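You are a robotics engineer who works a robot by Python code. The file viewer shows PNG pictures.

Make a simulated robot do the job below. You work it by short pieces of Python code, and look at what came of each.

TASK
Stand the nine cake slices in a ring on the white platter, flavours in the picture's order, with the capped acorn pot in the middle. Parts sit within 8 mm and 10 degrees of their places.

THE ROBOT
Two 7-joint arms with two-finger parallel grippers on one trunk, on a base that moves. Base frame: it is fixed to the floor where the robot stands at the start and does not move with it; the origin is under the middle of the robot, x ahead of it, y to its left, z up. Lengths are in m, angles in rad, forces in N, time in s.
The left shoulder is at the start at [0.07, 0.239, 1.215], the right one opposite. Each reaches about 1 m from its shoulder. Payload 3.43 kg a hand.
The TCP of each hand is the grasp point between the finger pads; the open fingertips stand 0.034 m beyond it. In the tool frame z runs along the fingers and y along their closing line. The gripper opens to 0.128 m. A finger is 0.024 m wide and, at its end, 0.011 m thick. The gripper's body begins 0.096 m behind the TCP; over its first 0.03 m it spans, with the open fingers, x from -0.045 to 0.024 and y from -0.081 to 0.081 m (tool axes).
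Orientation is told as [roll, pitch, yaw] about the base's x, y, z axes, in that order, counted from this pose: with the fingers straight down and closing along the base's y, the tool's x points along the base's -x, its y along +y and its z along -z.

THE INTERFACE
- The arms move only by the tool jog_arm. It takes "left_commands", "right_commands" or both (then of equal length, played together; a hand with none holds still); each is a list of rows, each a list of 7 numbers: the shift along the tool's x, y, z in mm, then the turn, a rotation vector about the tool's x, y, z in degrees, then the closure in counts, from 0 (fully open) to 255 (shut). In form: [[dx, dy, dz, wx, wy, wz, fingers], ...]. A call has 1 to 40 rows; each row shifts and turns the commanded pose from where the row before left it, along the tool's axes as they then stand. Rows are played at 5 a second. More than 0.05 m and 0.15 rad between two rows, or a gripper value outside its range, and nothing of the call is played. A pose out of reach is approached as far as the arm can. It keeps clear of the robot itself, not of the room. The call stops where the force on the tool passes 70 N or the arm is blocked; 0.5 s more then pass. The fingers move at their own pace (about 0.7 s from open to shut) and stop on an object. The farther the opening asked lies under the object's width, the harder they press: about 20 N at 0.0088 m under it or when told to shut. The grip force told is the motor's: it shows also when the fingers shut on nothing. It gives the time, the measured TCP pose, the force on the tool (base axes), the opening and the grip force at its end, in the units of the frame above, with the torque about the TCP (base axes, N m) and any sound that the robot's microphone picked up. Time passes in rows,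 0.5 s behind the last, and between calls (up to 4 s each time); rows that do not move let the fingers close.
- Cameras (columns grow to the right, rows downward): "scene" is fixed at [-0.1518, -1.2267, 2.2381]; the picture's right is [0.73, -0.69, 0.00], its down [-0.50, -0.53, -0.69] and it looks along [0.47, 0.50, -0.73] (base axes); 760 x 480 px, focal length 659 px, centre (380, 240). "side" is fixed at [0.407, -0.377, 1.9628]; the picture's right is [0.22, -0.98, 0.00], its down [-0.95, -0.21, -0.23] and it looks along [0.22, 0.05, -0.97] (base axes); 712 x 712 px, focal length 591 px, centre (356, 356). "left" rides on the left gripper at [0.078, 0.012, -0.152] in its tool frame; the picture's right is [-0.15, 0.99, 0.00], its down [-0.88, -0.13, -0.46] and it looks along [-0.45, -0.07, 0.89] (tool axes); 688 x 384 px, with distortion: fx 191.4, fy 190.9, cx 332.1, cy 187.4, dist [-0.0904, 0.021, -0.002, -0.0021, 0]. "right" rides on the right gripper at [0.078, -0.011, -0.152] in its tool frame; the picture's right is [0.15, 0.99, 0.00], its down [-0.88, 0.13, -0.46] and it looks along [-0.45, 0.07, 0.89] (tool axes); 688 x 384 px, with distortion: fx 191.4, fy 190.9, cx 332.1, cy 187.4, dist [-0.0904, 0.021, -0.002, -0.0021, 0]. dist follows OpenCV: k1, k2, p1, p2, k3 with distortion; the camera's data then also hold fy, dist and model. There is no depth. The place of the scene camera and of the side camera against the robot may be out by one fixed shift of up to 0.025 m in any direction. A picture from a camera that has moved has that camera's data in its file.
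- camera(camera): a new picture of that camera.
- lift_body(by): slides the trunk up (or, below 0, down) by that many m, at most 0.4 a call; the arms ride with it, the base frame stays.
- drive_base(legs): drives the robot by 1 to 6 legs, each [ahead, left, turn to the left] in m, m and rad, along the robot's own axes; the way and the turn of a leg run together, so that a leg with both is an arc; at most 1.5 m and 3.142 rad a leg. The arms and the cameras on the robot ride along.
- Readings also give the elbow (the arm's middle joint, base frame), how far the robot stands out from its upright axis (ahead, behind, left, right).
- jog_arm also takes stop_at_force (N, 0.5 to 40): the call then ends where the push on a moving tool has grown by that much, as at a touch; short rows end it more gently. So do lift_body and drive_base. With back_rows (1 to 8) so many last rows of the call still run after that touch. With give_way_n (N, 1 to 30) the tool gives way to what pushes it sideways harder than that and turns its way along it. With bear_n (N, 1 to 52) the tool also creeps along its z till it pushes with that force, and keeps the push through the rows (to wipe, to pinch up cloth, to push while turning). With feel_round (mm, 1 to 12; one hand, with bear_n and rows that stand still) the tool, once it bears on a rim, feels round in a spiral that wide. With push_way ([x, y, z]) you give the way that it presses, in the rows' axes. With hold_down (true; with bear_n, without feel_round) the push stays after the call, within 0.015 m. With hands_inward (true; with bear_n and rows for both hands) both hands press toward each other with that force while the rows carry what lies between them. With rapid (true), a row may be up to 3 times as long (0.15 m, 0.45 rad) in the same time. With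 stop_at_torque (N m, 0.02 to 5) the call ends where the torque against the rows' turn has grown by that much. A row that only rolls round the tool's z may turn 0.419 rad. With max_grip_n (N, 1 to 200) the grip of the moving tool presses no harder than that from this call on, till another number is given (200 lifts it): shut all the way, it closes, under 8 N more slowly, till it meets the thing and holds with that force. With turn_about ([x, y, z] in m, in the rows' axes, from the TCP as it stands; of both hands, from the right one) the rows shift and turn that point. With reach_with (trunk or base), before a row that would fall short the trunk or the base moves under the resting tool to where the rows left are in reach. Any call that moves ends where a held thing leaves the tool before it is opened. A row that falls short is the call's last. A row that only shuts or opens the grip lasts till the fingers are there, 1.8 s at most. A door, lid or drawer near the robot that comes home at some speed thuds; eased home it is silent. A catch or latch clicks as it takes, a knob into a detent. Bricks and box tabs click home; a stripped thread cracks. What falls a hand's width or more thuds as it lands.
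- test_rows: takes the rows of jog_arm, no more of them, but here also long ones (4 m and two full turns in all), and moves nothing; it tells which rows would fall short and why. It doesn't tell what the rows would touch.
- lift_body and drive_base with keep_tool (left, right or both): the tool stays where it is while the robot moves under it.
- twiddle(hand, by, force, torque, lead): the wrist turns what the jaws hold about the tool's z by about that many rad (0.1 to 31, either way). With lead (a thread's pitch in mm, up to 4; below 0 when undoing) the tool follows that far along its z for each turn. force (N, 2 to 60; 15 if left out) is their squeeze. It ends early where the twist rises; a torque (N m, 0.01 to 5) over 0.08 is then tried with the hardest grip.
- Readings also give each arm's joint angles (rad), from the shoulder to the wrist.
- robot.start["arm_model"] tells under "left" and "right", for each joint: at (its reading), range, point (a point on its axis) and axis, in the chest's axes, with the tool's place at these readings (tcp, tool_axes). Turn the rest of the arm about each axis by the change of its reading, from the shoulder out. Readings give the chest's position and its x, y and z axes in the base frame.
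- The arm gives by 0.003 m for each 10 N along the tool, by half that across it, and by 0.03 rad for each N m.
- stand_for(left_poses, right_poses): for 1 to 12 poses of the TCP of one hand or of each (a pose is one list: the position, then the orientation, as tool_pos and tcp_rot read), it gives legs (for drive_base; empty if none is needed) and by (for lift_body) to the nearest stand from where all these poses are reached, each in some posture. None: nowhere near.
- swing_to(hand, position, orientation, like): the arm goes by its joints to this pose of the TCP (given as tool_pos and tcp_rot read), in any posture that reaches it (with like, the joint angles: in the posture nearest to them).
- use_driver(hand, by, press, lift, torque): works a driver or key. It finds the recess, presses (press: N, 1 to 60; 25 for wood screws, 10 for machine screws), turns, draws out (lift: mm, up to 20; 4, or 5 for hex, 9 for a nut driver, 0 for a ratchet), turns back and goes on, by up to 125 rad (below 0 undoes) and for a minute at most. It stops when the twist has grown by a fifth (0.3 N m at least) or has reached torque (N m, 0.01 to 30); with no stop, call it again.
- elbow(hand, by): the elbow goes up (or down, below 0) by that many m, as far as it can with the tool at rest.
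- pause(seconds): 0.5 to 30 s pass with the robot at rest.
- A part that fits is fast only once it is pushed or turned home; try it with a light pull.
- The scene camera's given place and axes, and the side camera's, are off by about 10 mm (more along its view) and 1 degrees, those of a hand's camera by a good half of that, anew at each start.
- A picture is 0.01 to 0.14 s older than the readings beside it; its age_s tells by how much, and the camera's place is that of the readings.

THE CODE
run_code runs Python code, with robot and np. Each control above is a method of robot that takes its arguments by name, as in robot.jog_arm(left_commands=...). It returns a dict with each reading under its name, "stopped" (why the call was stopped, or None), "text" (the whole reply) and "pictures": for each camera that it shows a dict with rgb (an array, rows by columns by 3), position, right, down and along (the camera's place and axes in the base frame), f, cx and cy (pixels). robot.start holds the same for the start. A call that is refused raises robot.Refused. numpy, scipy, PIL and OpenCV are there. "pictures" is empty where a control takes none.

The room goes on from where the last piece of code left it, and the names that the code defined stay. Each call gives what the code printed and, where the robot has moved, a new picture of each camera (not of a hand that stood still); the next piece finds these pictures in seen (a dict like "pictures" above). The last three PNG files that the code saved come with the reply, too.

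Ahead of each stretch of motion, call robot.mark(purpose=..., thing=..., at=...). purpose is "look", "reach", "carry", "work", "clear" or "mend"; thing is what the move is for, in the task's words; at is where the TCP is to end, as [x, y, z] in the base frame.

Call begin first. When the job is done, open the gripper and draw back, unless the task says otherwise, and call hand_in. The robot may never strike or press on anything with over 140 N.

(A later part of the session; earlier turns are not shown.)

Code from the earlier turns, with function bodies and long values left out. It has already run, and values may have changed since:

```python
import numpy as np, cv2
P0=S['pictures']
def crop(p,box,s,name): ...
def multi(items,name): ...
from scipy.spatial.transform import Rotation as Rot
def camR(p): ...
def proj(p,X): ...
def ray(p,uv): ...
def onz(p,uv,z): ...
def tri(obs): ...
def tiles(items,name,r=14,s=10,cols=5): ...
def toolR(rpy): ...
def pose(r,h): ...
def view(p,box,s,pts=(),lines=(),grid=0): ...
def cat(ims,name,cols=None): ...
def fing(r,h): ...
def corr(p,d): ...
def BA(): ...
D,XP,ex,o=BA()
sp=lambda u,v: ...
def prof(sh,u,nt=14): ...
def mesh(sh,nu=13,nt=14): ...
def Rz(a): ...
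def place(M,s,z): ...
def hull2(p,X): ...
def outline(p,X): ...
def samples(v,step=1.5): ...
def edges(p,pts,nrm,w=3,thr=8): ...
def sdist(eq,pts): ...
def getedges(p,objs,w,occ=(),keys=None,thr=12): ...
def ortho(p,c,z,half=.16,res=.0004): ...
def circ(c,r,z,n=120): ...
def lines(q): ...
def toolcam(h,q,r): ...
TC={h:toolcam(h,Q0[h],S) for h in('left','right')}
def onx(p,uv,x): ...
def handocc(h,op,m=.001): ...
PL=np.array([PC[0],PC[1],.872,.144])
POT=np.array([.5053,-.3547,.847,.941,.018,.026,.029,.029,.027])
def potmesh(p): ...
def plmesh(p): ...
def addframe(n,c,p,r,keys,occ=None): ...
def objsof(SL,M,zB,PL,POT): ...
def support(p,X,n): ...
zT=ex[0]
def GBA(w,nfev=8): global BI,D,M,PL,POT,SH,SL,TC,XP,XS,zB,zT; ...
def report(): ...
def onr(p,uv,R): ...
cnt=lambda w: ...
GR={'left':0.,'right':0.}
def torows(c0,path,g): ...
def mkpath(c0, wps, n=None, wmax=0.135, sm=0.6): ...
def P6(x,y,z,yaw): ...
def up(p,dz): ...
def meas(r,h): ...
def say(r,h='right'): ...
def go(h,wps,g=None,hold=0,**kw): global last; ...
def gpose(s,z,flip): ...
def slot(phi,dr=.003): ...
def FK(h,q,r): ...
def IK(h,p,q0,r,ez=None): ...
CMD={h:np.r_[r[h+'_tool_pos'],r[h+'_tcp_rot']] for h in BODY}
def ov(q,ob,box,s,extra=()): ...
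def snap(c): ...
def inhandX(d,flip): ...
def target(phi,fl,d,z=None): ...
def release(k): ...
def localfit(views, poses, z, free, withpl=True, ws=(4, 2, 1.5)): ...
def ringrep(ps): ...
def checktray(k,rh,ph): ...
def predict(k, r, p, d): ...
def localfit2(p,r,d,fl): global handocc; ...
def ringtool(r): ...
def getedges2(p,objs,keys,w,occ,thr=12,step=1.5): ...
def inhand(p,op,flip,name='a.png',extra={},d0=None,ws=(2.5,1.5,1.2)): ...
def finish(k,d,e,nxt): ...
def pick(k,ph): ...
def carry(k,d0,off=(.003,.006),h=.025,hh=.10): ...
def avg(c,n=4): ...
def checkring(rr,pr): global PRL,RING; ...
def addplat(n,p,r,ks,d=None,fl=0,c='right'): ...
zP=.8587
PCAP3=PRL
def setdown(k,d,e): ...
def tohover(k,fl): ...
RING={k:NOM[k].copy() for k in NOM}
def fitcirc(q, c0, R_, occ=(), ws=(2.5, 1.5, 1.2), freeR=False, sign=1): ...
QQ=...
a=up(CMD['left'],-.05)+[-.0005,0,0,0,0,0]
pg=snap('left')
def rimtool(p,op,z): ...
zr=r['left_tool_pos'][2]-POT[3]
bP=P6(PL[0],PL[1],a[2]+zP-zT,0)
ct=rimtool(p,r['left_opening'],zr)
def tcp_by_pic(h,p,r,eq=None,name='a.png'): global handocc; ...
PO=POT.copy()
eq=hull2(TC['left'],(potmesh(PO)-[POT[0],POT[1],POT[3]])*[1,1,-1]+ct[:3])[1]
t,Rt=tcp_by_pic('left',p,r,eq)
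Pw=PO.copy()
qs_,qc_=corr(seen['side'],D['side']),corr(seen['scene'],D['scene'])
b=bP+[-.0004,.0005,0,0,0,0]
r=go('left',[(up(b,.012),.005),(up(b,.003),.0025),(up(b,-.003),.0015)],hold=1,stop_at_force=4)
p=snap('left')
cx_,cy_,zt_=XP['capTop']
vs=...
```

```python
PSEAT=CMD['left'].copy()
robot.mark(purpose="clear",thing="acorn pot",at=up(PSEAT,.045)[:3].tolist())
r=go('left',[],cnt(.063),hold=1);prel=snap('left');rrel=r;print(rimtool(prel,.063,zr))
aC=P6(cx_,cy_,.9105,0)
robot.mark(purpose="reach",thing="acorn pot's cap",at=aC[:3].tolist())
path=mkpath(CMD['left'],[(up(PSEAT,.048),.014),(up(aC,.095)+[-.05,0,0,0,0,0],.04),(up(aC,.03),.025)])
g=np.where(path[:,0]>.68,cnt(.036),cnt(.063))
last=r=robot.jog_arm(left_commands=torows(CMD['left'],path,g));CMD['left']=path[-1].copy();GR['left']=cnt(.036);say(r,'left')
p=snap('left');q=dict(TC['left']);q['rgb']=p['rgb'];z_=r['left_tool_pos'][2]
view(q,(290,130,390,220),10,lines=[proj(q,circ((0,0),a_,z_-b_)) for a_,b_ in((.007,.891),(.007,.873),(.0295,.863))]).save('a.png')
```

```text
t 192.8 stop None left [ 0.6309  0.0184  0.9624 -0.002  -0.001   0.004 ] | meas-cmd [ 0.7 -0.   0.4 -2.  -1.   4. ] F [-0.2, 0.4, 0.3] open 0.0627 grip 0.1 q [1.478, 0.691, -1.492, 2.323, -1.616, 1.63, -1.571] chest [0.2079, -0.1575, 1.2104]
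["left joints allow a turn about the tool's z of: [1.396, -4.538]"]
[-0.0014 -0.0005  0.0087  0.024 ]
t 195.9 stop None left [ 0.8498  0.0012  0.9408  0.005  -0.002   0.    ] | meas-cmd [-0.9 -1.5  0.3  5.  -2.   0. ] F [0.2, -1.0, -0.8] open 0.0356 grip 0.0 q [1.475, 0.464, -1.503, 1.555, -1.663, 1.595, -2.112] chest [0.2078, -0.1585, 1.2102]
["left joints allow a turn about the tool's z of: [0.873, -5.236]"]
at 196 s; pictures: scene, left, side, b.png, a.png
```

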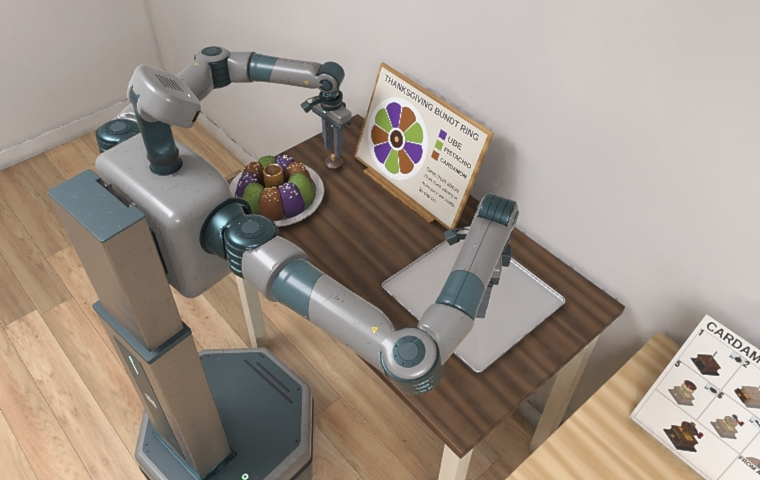

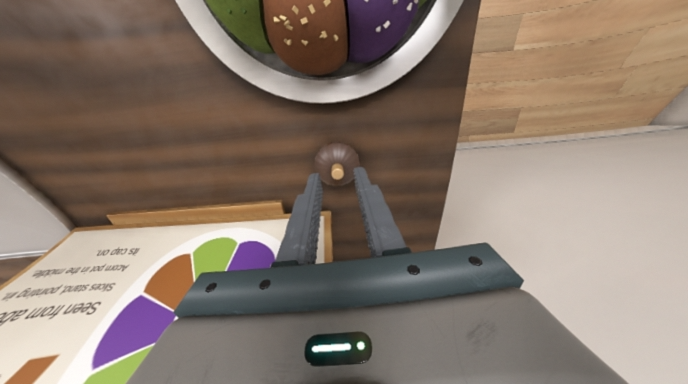

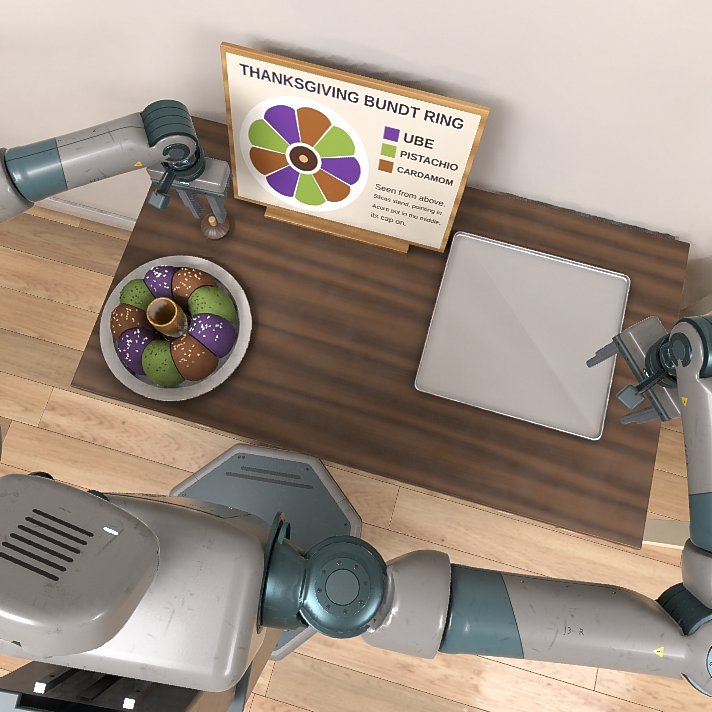

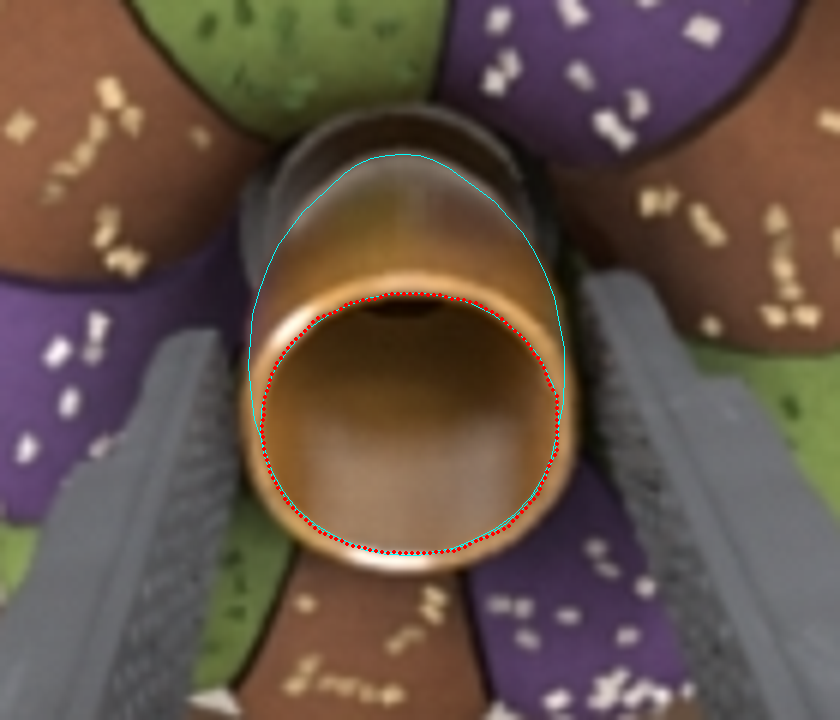

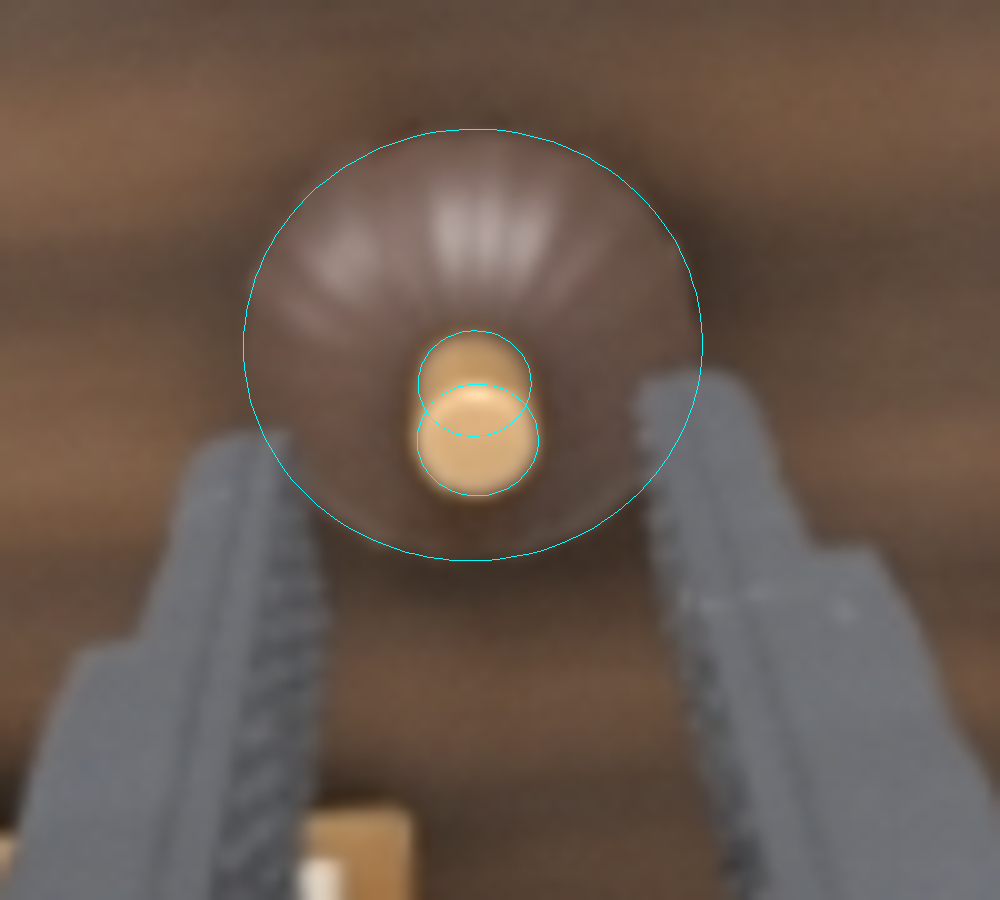

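```python
sd,sc=avg('side'),avg('scene')
r=go('left',[(aC,.01)]);assert np.linalg.norm(r['left_wrist_force'])<4
rgc=r=go('left',[],255,hold=1,max_grip_n=12);assert .009<r['left_opening']<.017
bC=P6(PSEAT[0],PSEAT[1],aC[2]+(POT[3]+zP-zT+.0005)-zT,0)   # cap's underside level with the pot's rim
robot.mark(purpose="carry",thing="acorn pot's cap",at=up(bC,-.008)[:3].tolist())
r=go('left',[(up(aC,.02),.015),(up(aC+(bC-aC)*[.35,.35,1,0,0,0],.022),.03),(up(bC,.024),.03),(up(bC,.009),.008)])
p=snap('left');q=dict(TC['left']);q['rgb']=p['rgb'];z_=rgc['left_tool_pos'][2]
view(q,(290,125,390,225),10,lines=[proj(q,circ((0,0),a_,z_-b_)) for a_,b_ in((.007,.891),(.007,.873),(.0295,.863))]+[proj(q,circ((0,0),.0275,r['left_tool_pos'][2]-.9535))]).save('b.png')
t,Rt=tcp_by_pic('left',p,r,hull2(q,np.vstack([circ((0,0),.03,z_-.863),circ((0,0),.03,.1)]))[1]);print(t-np.r_[PL[:2],0])
for s_,c_ in((sd,'side'),(sc,'scene')):print(c_,fitcirc(corr(s_,D[c_]),[PL[0],PL[1],.954],.024,freeR=True)[0])
```

```text
t 197.2 stop None left [ 0.8516  0.0023  0.9114  0.005  -0.002   0.002 ] | meas-cmd [ 0.9 -0.4  0.9  5.  -2.   2. ] F [-0.2, -0.2, 0.1] open 0.0356 grip 0.0 q [1.436, 0.461, -1.52, 1.541, -1.698, 1.559, -2.121] chest [0.2078, -0.1585, 1.2102]
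["left joints allow a turn about the tool's z of: [0.873, -5.236]"]
t 198.6 stop None left [ 0.8528  0.0025  0.9118  0.005  -0.004   0.002 ] | meas-cmd [ 2.1 -0.2  1.3  5.  -4.   2. ] F [-0.5, 0.8, 2.2] open 0.0133 grip 11.8 q [1.436, 0.461, -1.52, 1.541, -1.698, 1.559, -2.121] chest [0.2075, -0.1583, 1.2102]
["left joints allow a turn about the tool's z of: [0.873, -5.236]"]
t 202.0 stop None left [ 0.6305  0.0174  1.0255  0.005  -0.004   0.002 ] | meas-cmd [ 0.3 -1.   1.6  5.  -4.   2. ] F [-0.3, -0.7, -1.3] open 0.0133 grip 11.9 q [1.583, 0.677, -1.41, 2.316, -1.456, 1.691, -1.553] chest [0.2074, -0.1577, 1.2102]
["left joints allow a turn about the tool's z of: [1.396, -4.538]"]
TCP by picture - cmd [-1.3 -0.8 -0.4] rot [ 0.32 -0.29  0.2 ]
U3 radial out 4.3 lateral 0.5 mm, turn -0.7 deg
P3 radial out 3.4 lateral -0.4 mm, turn -0.4 deg
C2 radial out 5.5 lateral 0.2 mm, turn 0.2 deg
U1 radial out 1.8 lateral 1.0 mm, turn -0.5 deg
P1 radial out 3.3 lateral 0.5 mm, turn 0.2 deg
C3 radial out 4.1 lateral -2.2 mm, turn -0.7 deg
U2 radial out 2.1 lateral 0.8 mm, turn 0.4 deg
P2 radial out 2.8 lateral 0.7 mm, turn 0.9 deg
C1 radial out 3.4 lateral -0.5 mm, turn -1.8 deg
[-0.0017 -0.0003  1.0235]
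side [0.6312 0.0181 0.954  0.0239]
scene [0.6315 0.0179 0.954  0.0224]
at 202 s; pictures: scene, left, side, b.png, a.png
```

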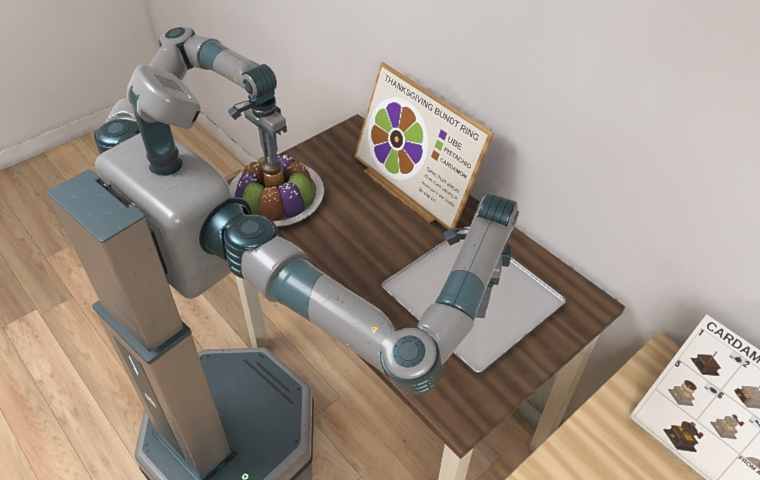

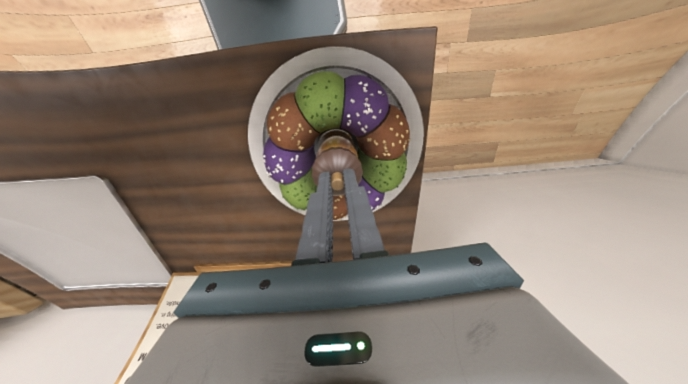

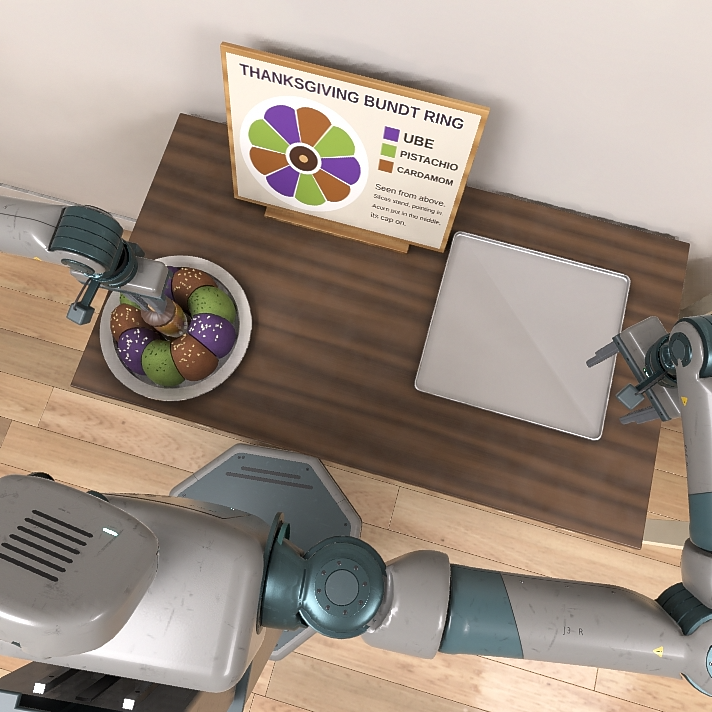

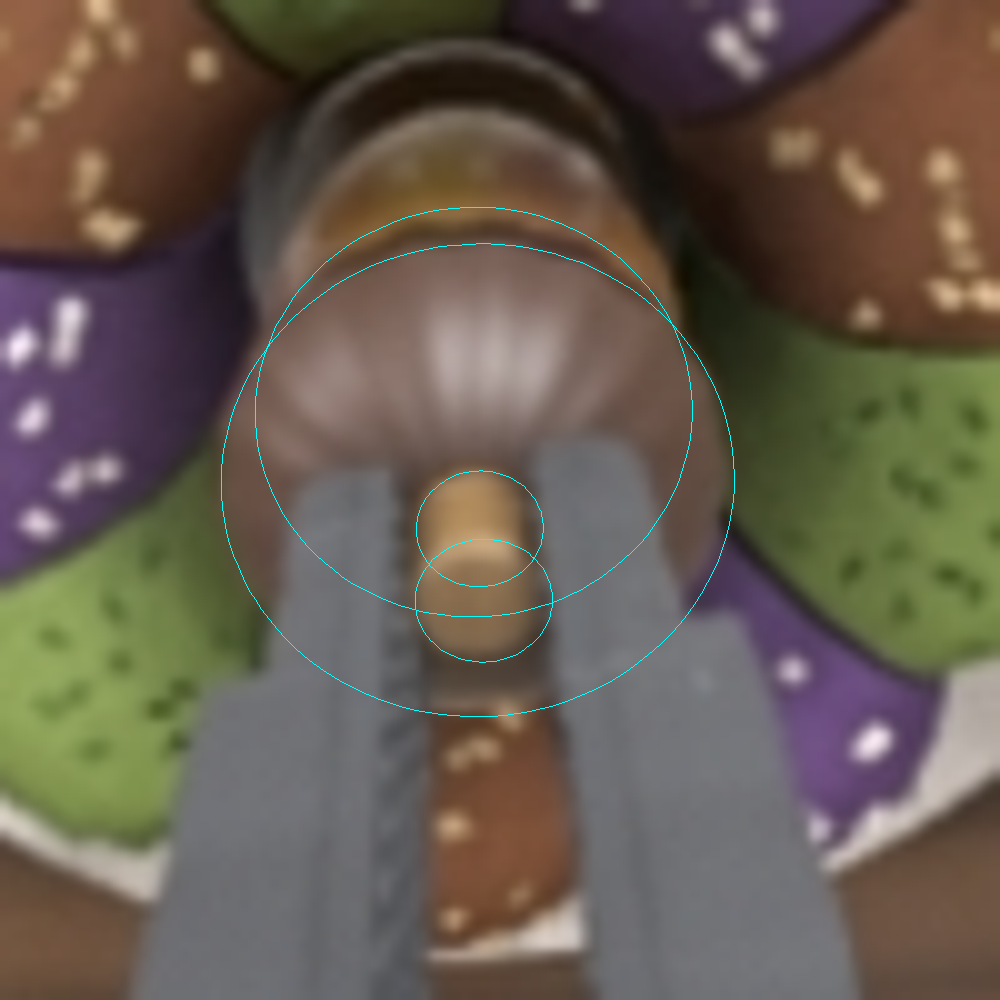

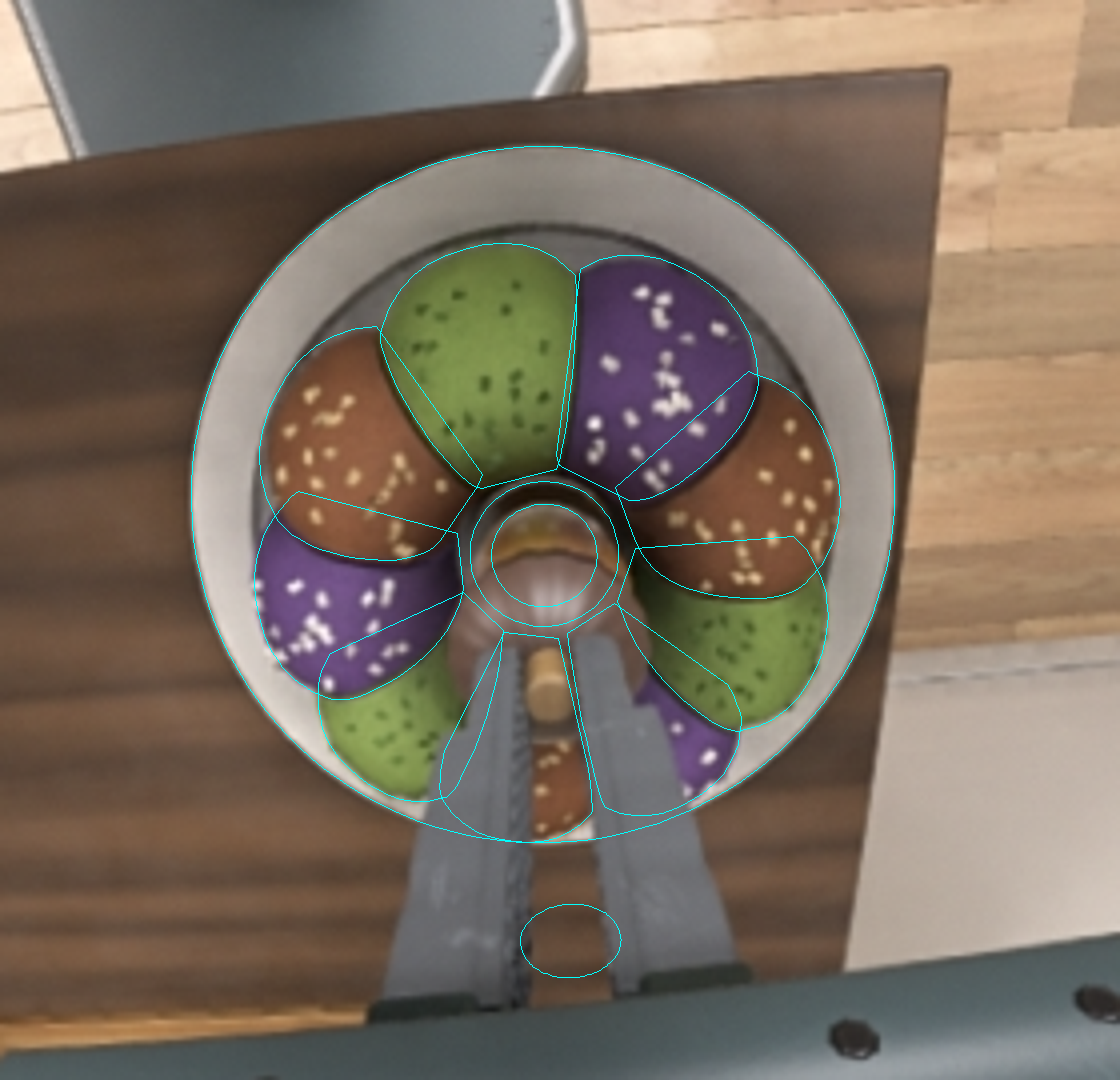

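```python
s2,c2=corr(avg('side'),D['side']),corr(avg('scene'),D['scene']);dz=CMD['left'][2]-aC[2]
cc=np.array([.6312,.018]);L=lambda q,c,dz:[proj(q,circ(c,a_,z_+dz)) for a_,z_ in((.0295,.863),(.007,.891))]
def gam(q):q=dict(q);q['rgb']=(255*(q['rgb']/255.)**.65).astype('uint8');return q
s0,c0=corr(P0['side'],D['side']),corr(P0['scene'],D['scene'])
cat([view(gam(s2),(135,288,195,348),11,lines=L(s2,cc,dz)),view(gam(c2),(252,148,292,193),15,lines=L(c2,cc,dz)),view(gam(s0),(185,200,245,250),11,lines=L(s0,(cx_,cy_),0)),view(gam(c0),(314,143,354,178),15,lines=L(c0,(cx_,cy_),0))],'a.png',2)
```

```text
at 202 s; pictures: a.png
```

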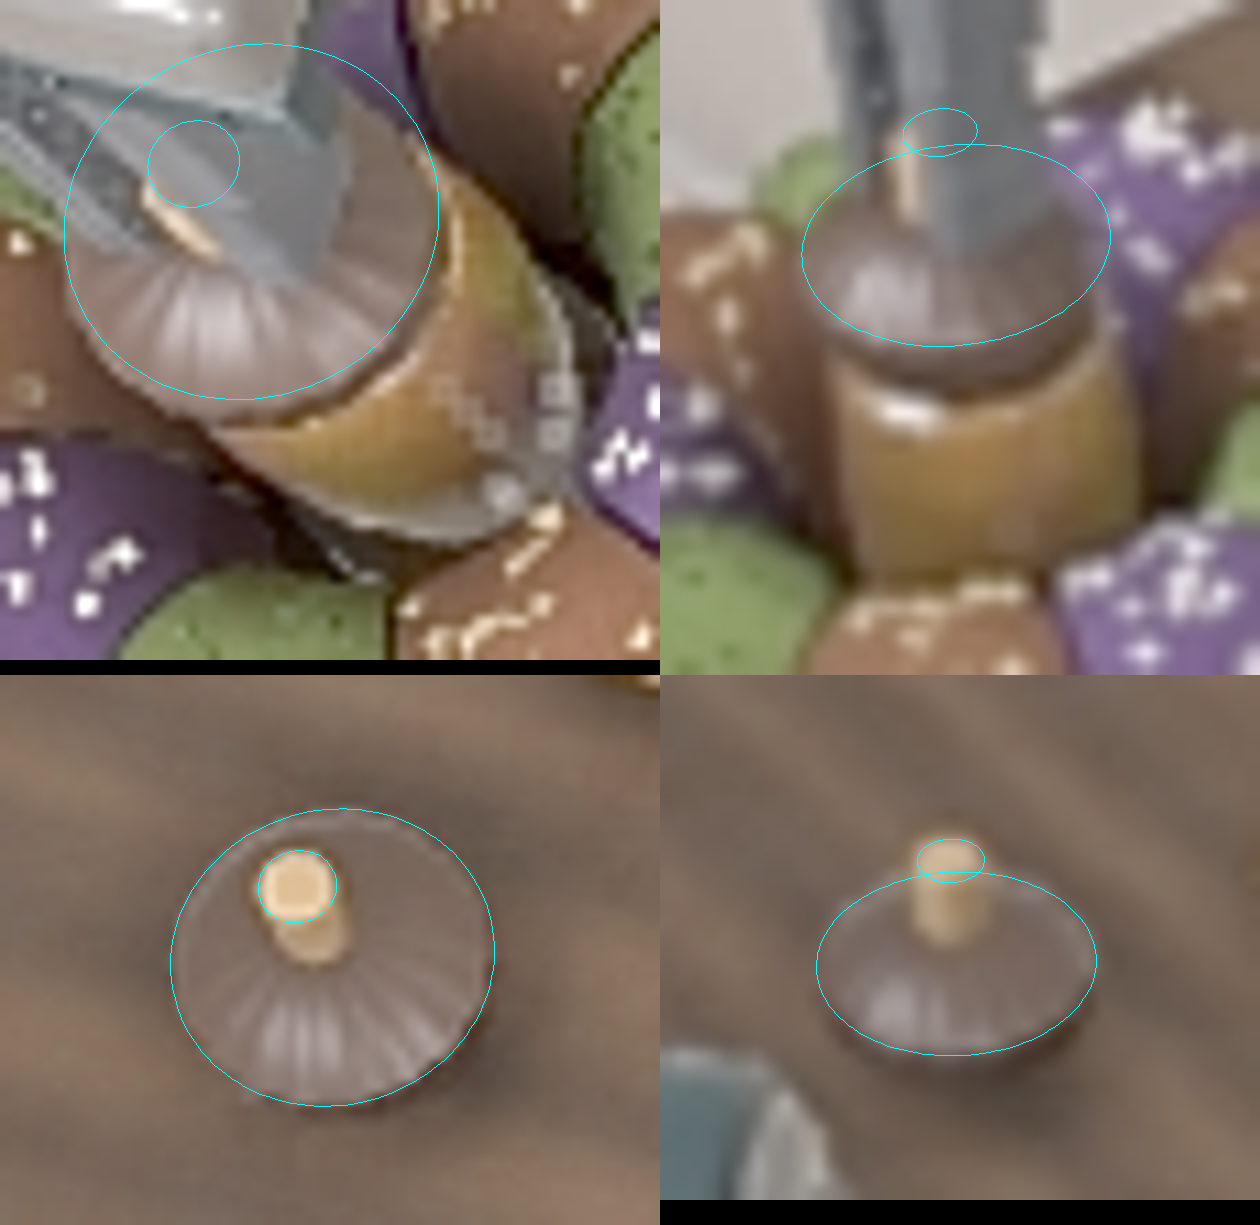

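```python
b=bC+[.002,.0005,0,0,0,0]
r=go('left',[(up(b,.004),.0025),(up(b,-.016),.0017)],hold=1,stop_at_force=4)
print('depth mm',(b[2]+.0013-r['left_tool_pos'][2])*1000)
if r['stopped']:CMD['left'][2]=r['left_tool_pos'][2]
s2,c2=corr(avg('side'),D['side']),corr(avg('scene'),D['scene']);dz=r['left_tool_pos'][2]-rgc['left_tool_pos'][2]
cat([view(gam(s2),(135,288,195,348),11,lines=L(s2,cc,dz)),view(gam(c2),(252,148,292,193),15)],'a.png',2)
```

```text
t 204.7 stop stopped in row 11 (left hand): the force on the tool changed by as much as was asked; the commanded pose now lies on the row's line, as far along as the tool got left [ 0.6344  0.0179  1.0103  0.005  -0.004   0.002 ] | meas-cmd [ 2.2 -1.  11.4  5.  -4.   2. ] F [-0.4, 0.9, -0.5] open 0.0133 grip 10.9 q [1.555, 0.682, -1.424, 2.311, -1.494, 1.682, -1.566] chest [0.2075, -0.1577, 1.2101]
["left joints allow a turn about the tool's z of: [1.396, -4.538]", "stopped in row 11 (left hand): the force on the tool changed by as much as was asked; the commanded pose now lies on the row's line, as far along as the tool got"]
depth mm 5.903413784444034
at 205 s; pictures: scene, left, side, a.png
```

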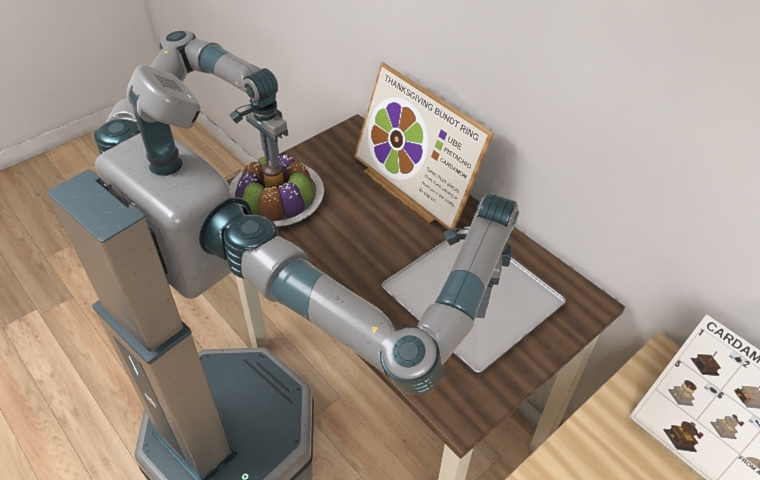

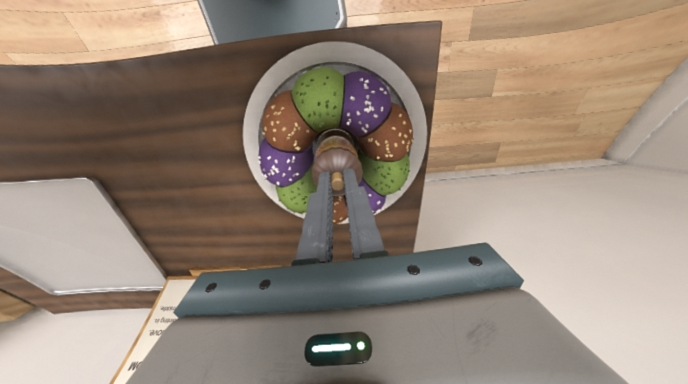

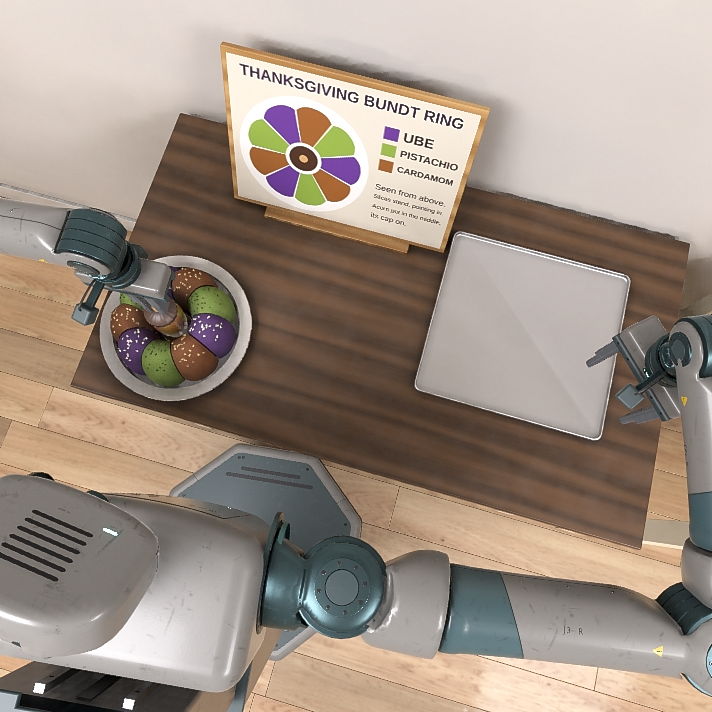

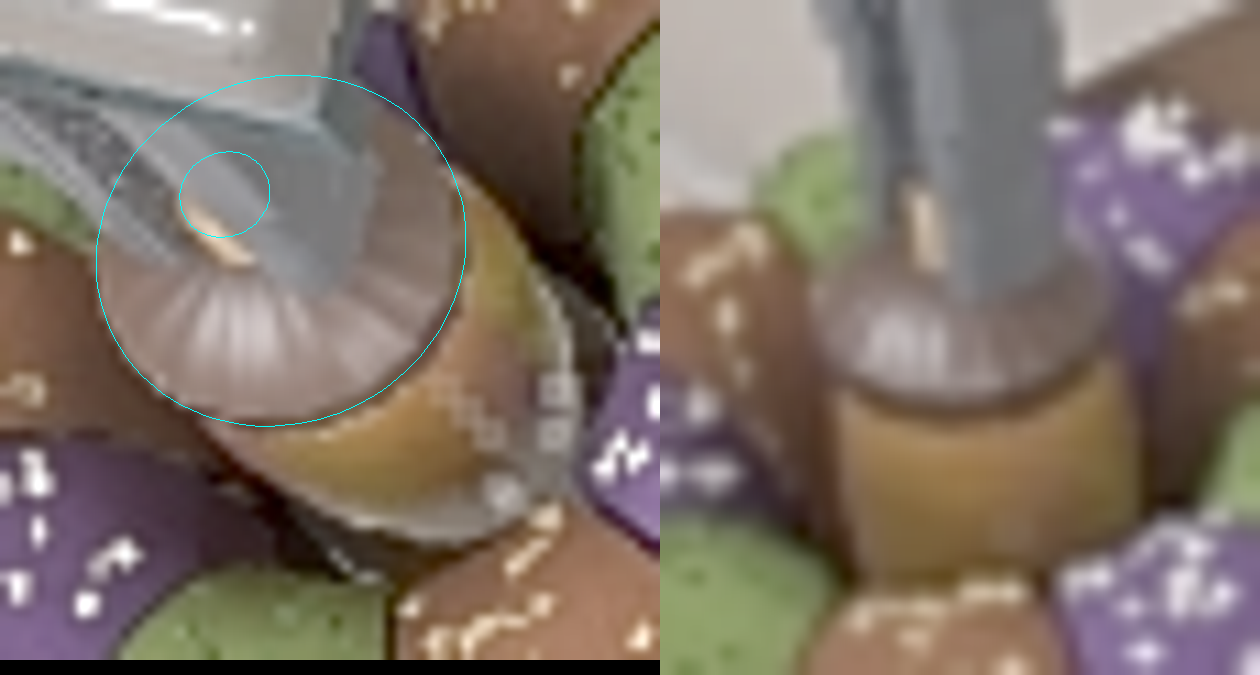

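```python
s2,c2=corr(avg('side',8),D['side']),corr(avg('scene',8),D['scene']);s1,c1=corr(sd,D['side']),corr(sc,D['scene'])
LL=lambda q:[proj(q,circ(cc,.0275,.954))]
cat([view(gam(c1),(256,156,290,190),15,lines=LL(c1)),view(gam(c2),(256,156,290,190),15,lines=LL(c2)),view(gam(c2),(256,156,290,190),15),
view(gam(s1),(140,292,191,343),10,lines=LL(s1)),view(gam(s2),(140,292,191,343),10,lines=LL(s2)),view(gam(s2),(140,292,191,343),10)],'a.png',3)
def stretch(q,bx):
    q=dict(q);a=q['rgb'].astype(float);sub=a[bx[1]:bx[3],bx[0]:bx[2]];lo,hi=np.percentile(sub,[.5,92]);q['rgb']=np.clip((a-lo)/(hi-lo)*230,0,255).astype('uint8');return q
vs=[(QQ['right7'],(110,180,170,235),10),(QQ['right1'],(502,235,537,266),17),(QQ['right3'],(484,230,519,261),17),(QQ['left3'],(178,232,213,263),17)]
cat([view(stretch(q,bx),bx,s_,lines=[proj(q,circ((cx_,cy_),.022,zT))]) for q,bx,s_ in vs],'b.png',2)
```

```text
at 205 s; pictures: a.png, b.png
```

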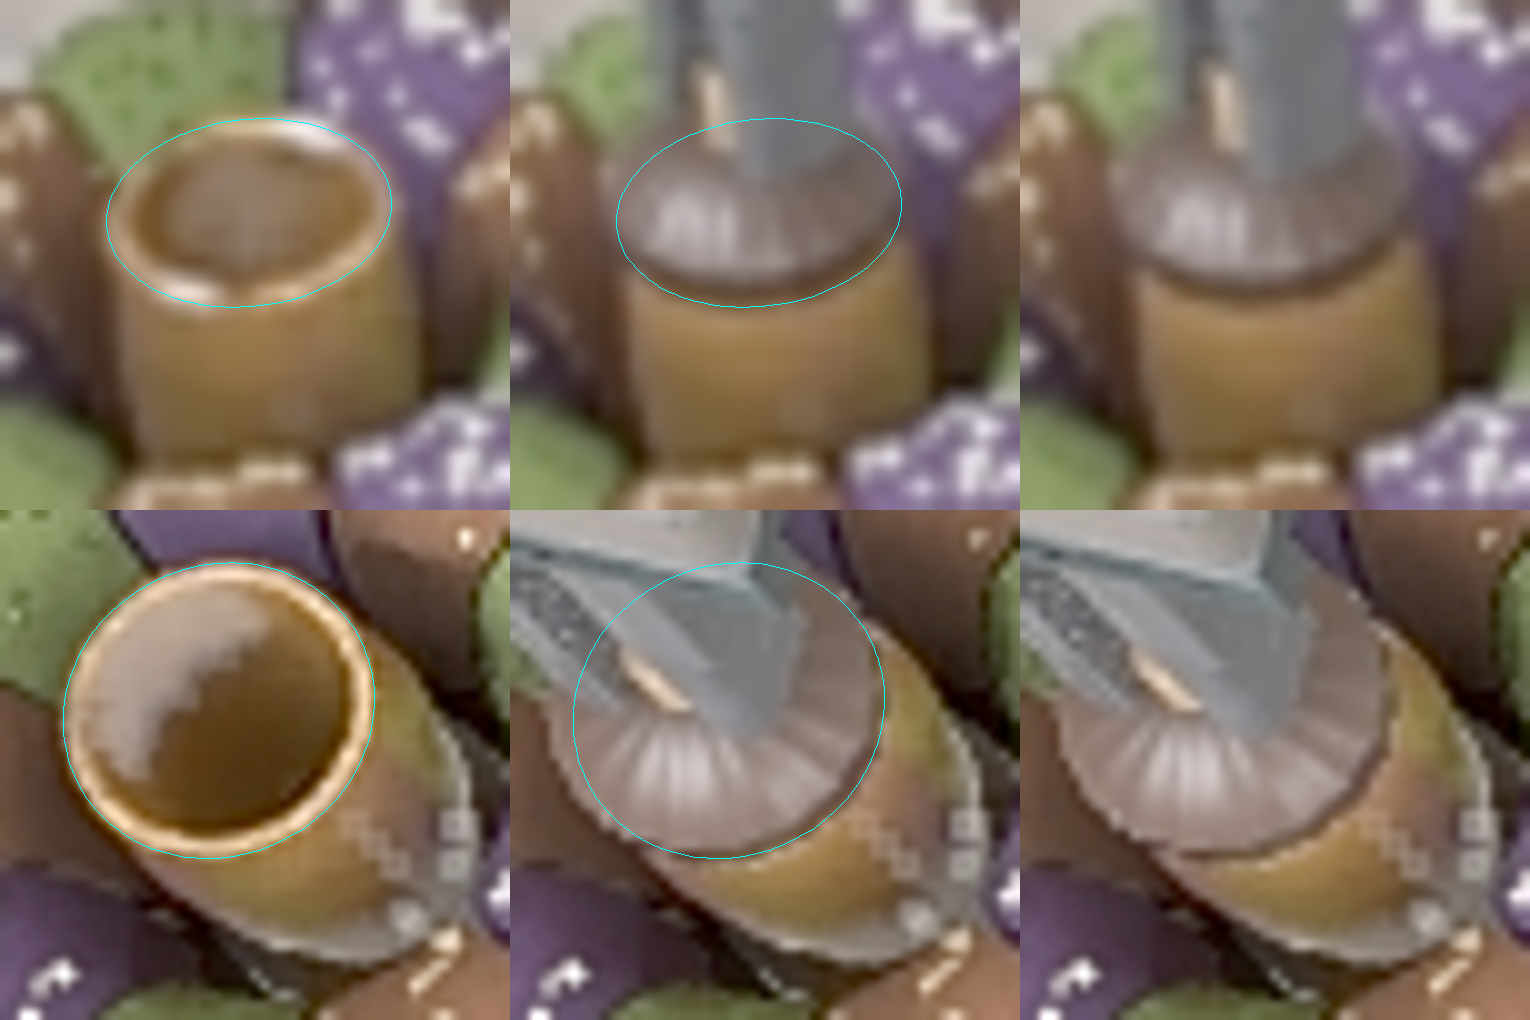

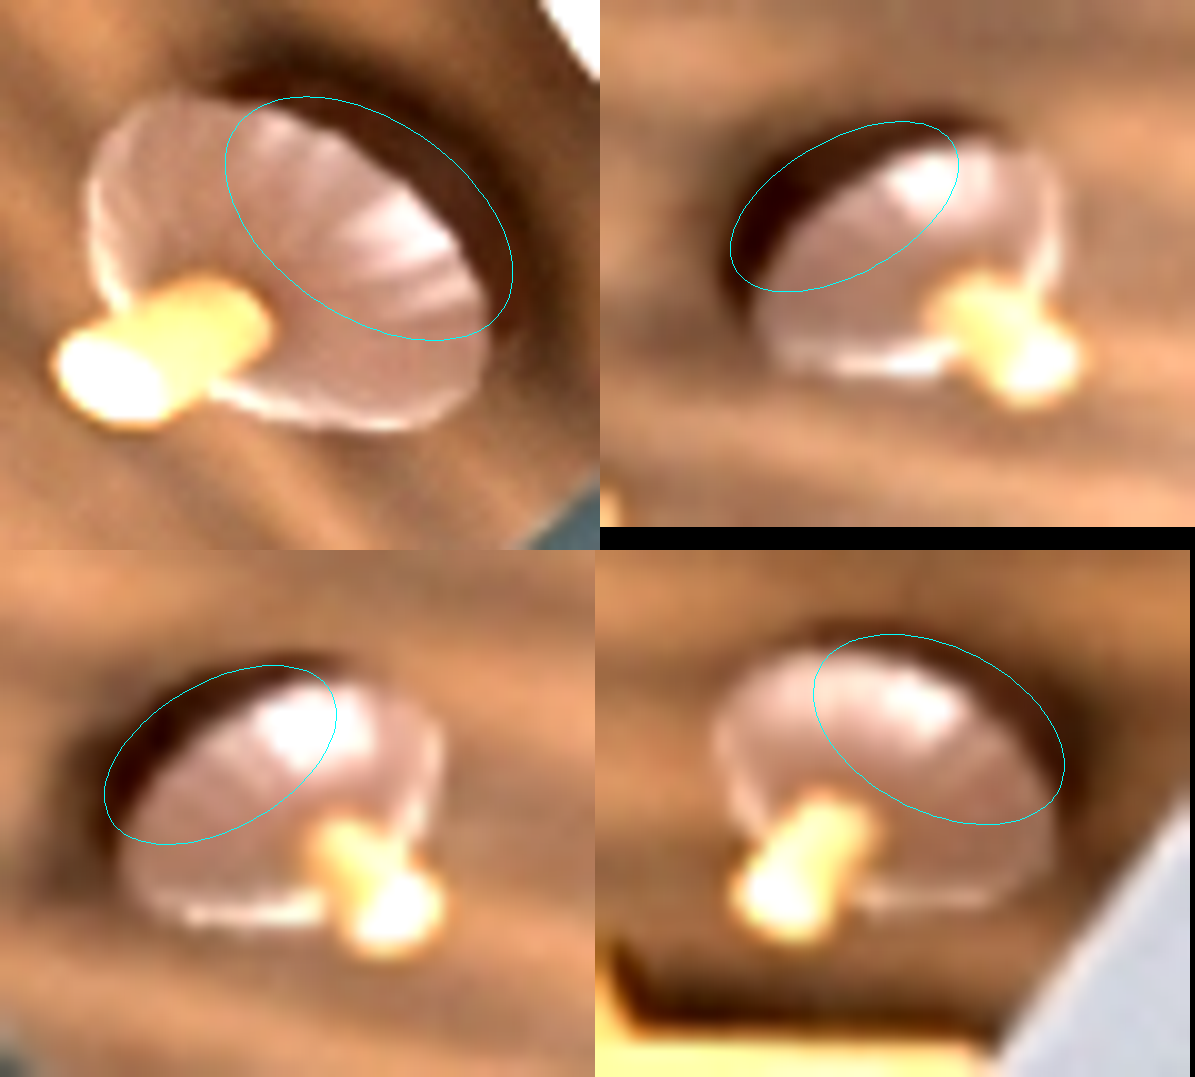

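```python
pb=snap('left');END=P6(.62,.30,1.11,0)
robot.mark(purpose="clear",thing="acorn pot's cap",at=END[:3].tolist())
r=go('left',[],cnt(.045),hold=1);pa=snap('left')
s3,c3=corr(avg('side',8),D['side']),corr(avg('scene',8),D['scene'])
cat([view(gam(c2),(256,156,290,190),15,lines=LL(c2)),view(gam(c3),(256,156,290,190),15,lines=LL(c3)),view(gam(s3),(140,292,191,343),10,lines=LL(s3)),view(pb,(300,125,375,205),9),view(pa,(300,125,375,205),9)],'a.png',3)
```

```text
t 205.3 stop None left [ 0.6339  0.0183  1.0106  0.005  -0.004   0.002 ] | meas-cmd [ 1.7 -0.6  0.3  5.  -4.   2. ] F [0.4, 0.8, -0.3] open 0.0451 grip 0.0 q [1.555, 0.682, -1.424, 2.311, -1.492, 1.684, -1.566] chest [0.2073, -0.1577, 1.2102]
["left joints allow a turn about the tool's z of: [1.396, -4.538]"]
at 205 s; pictures: scene, left, side, a.png
```

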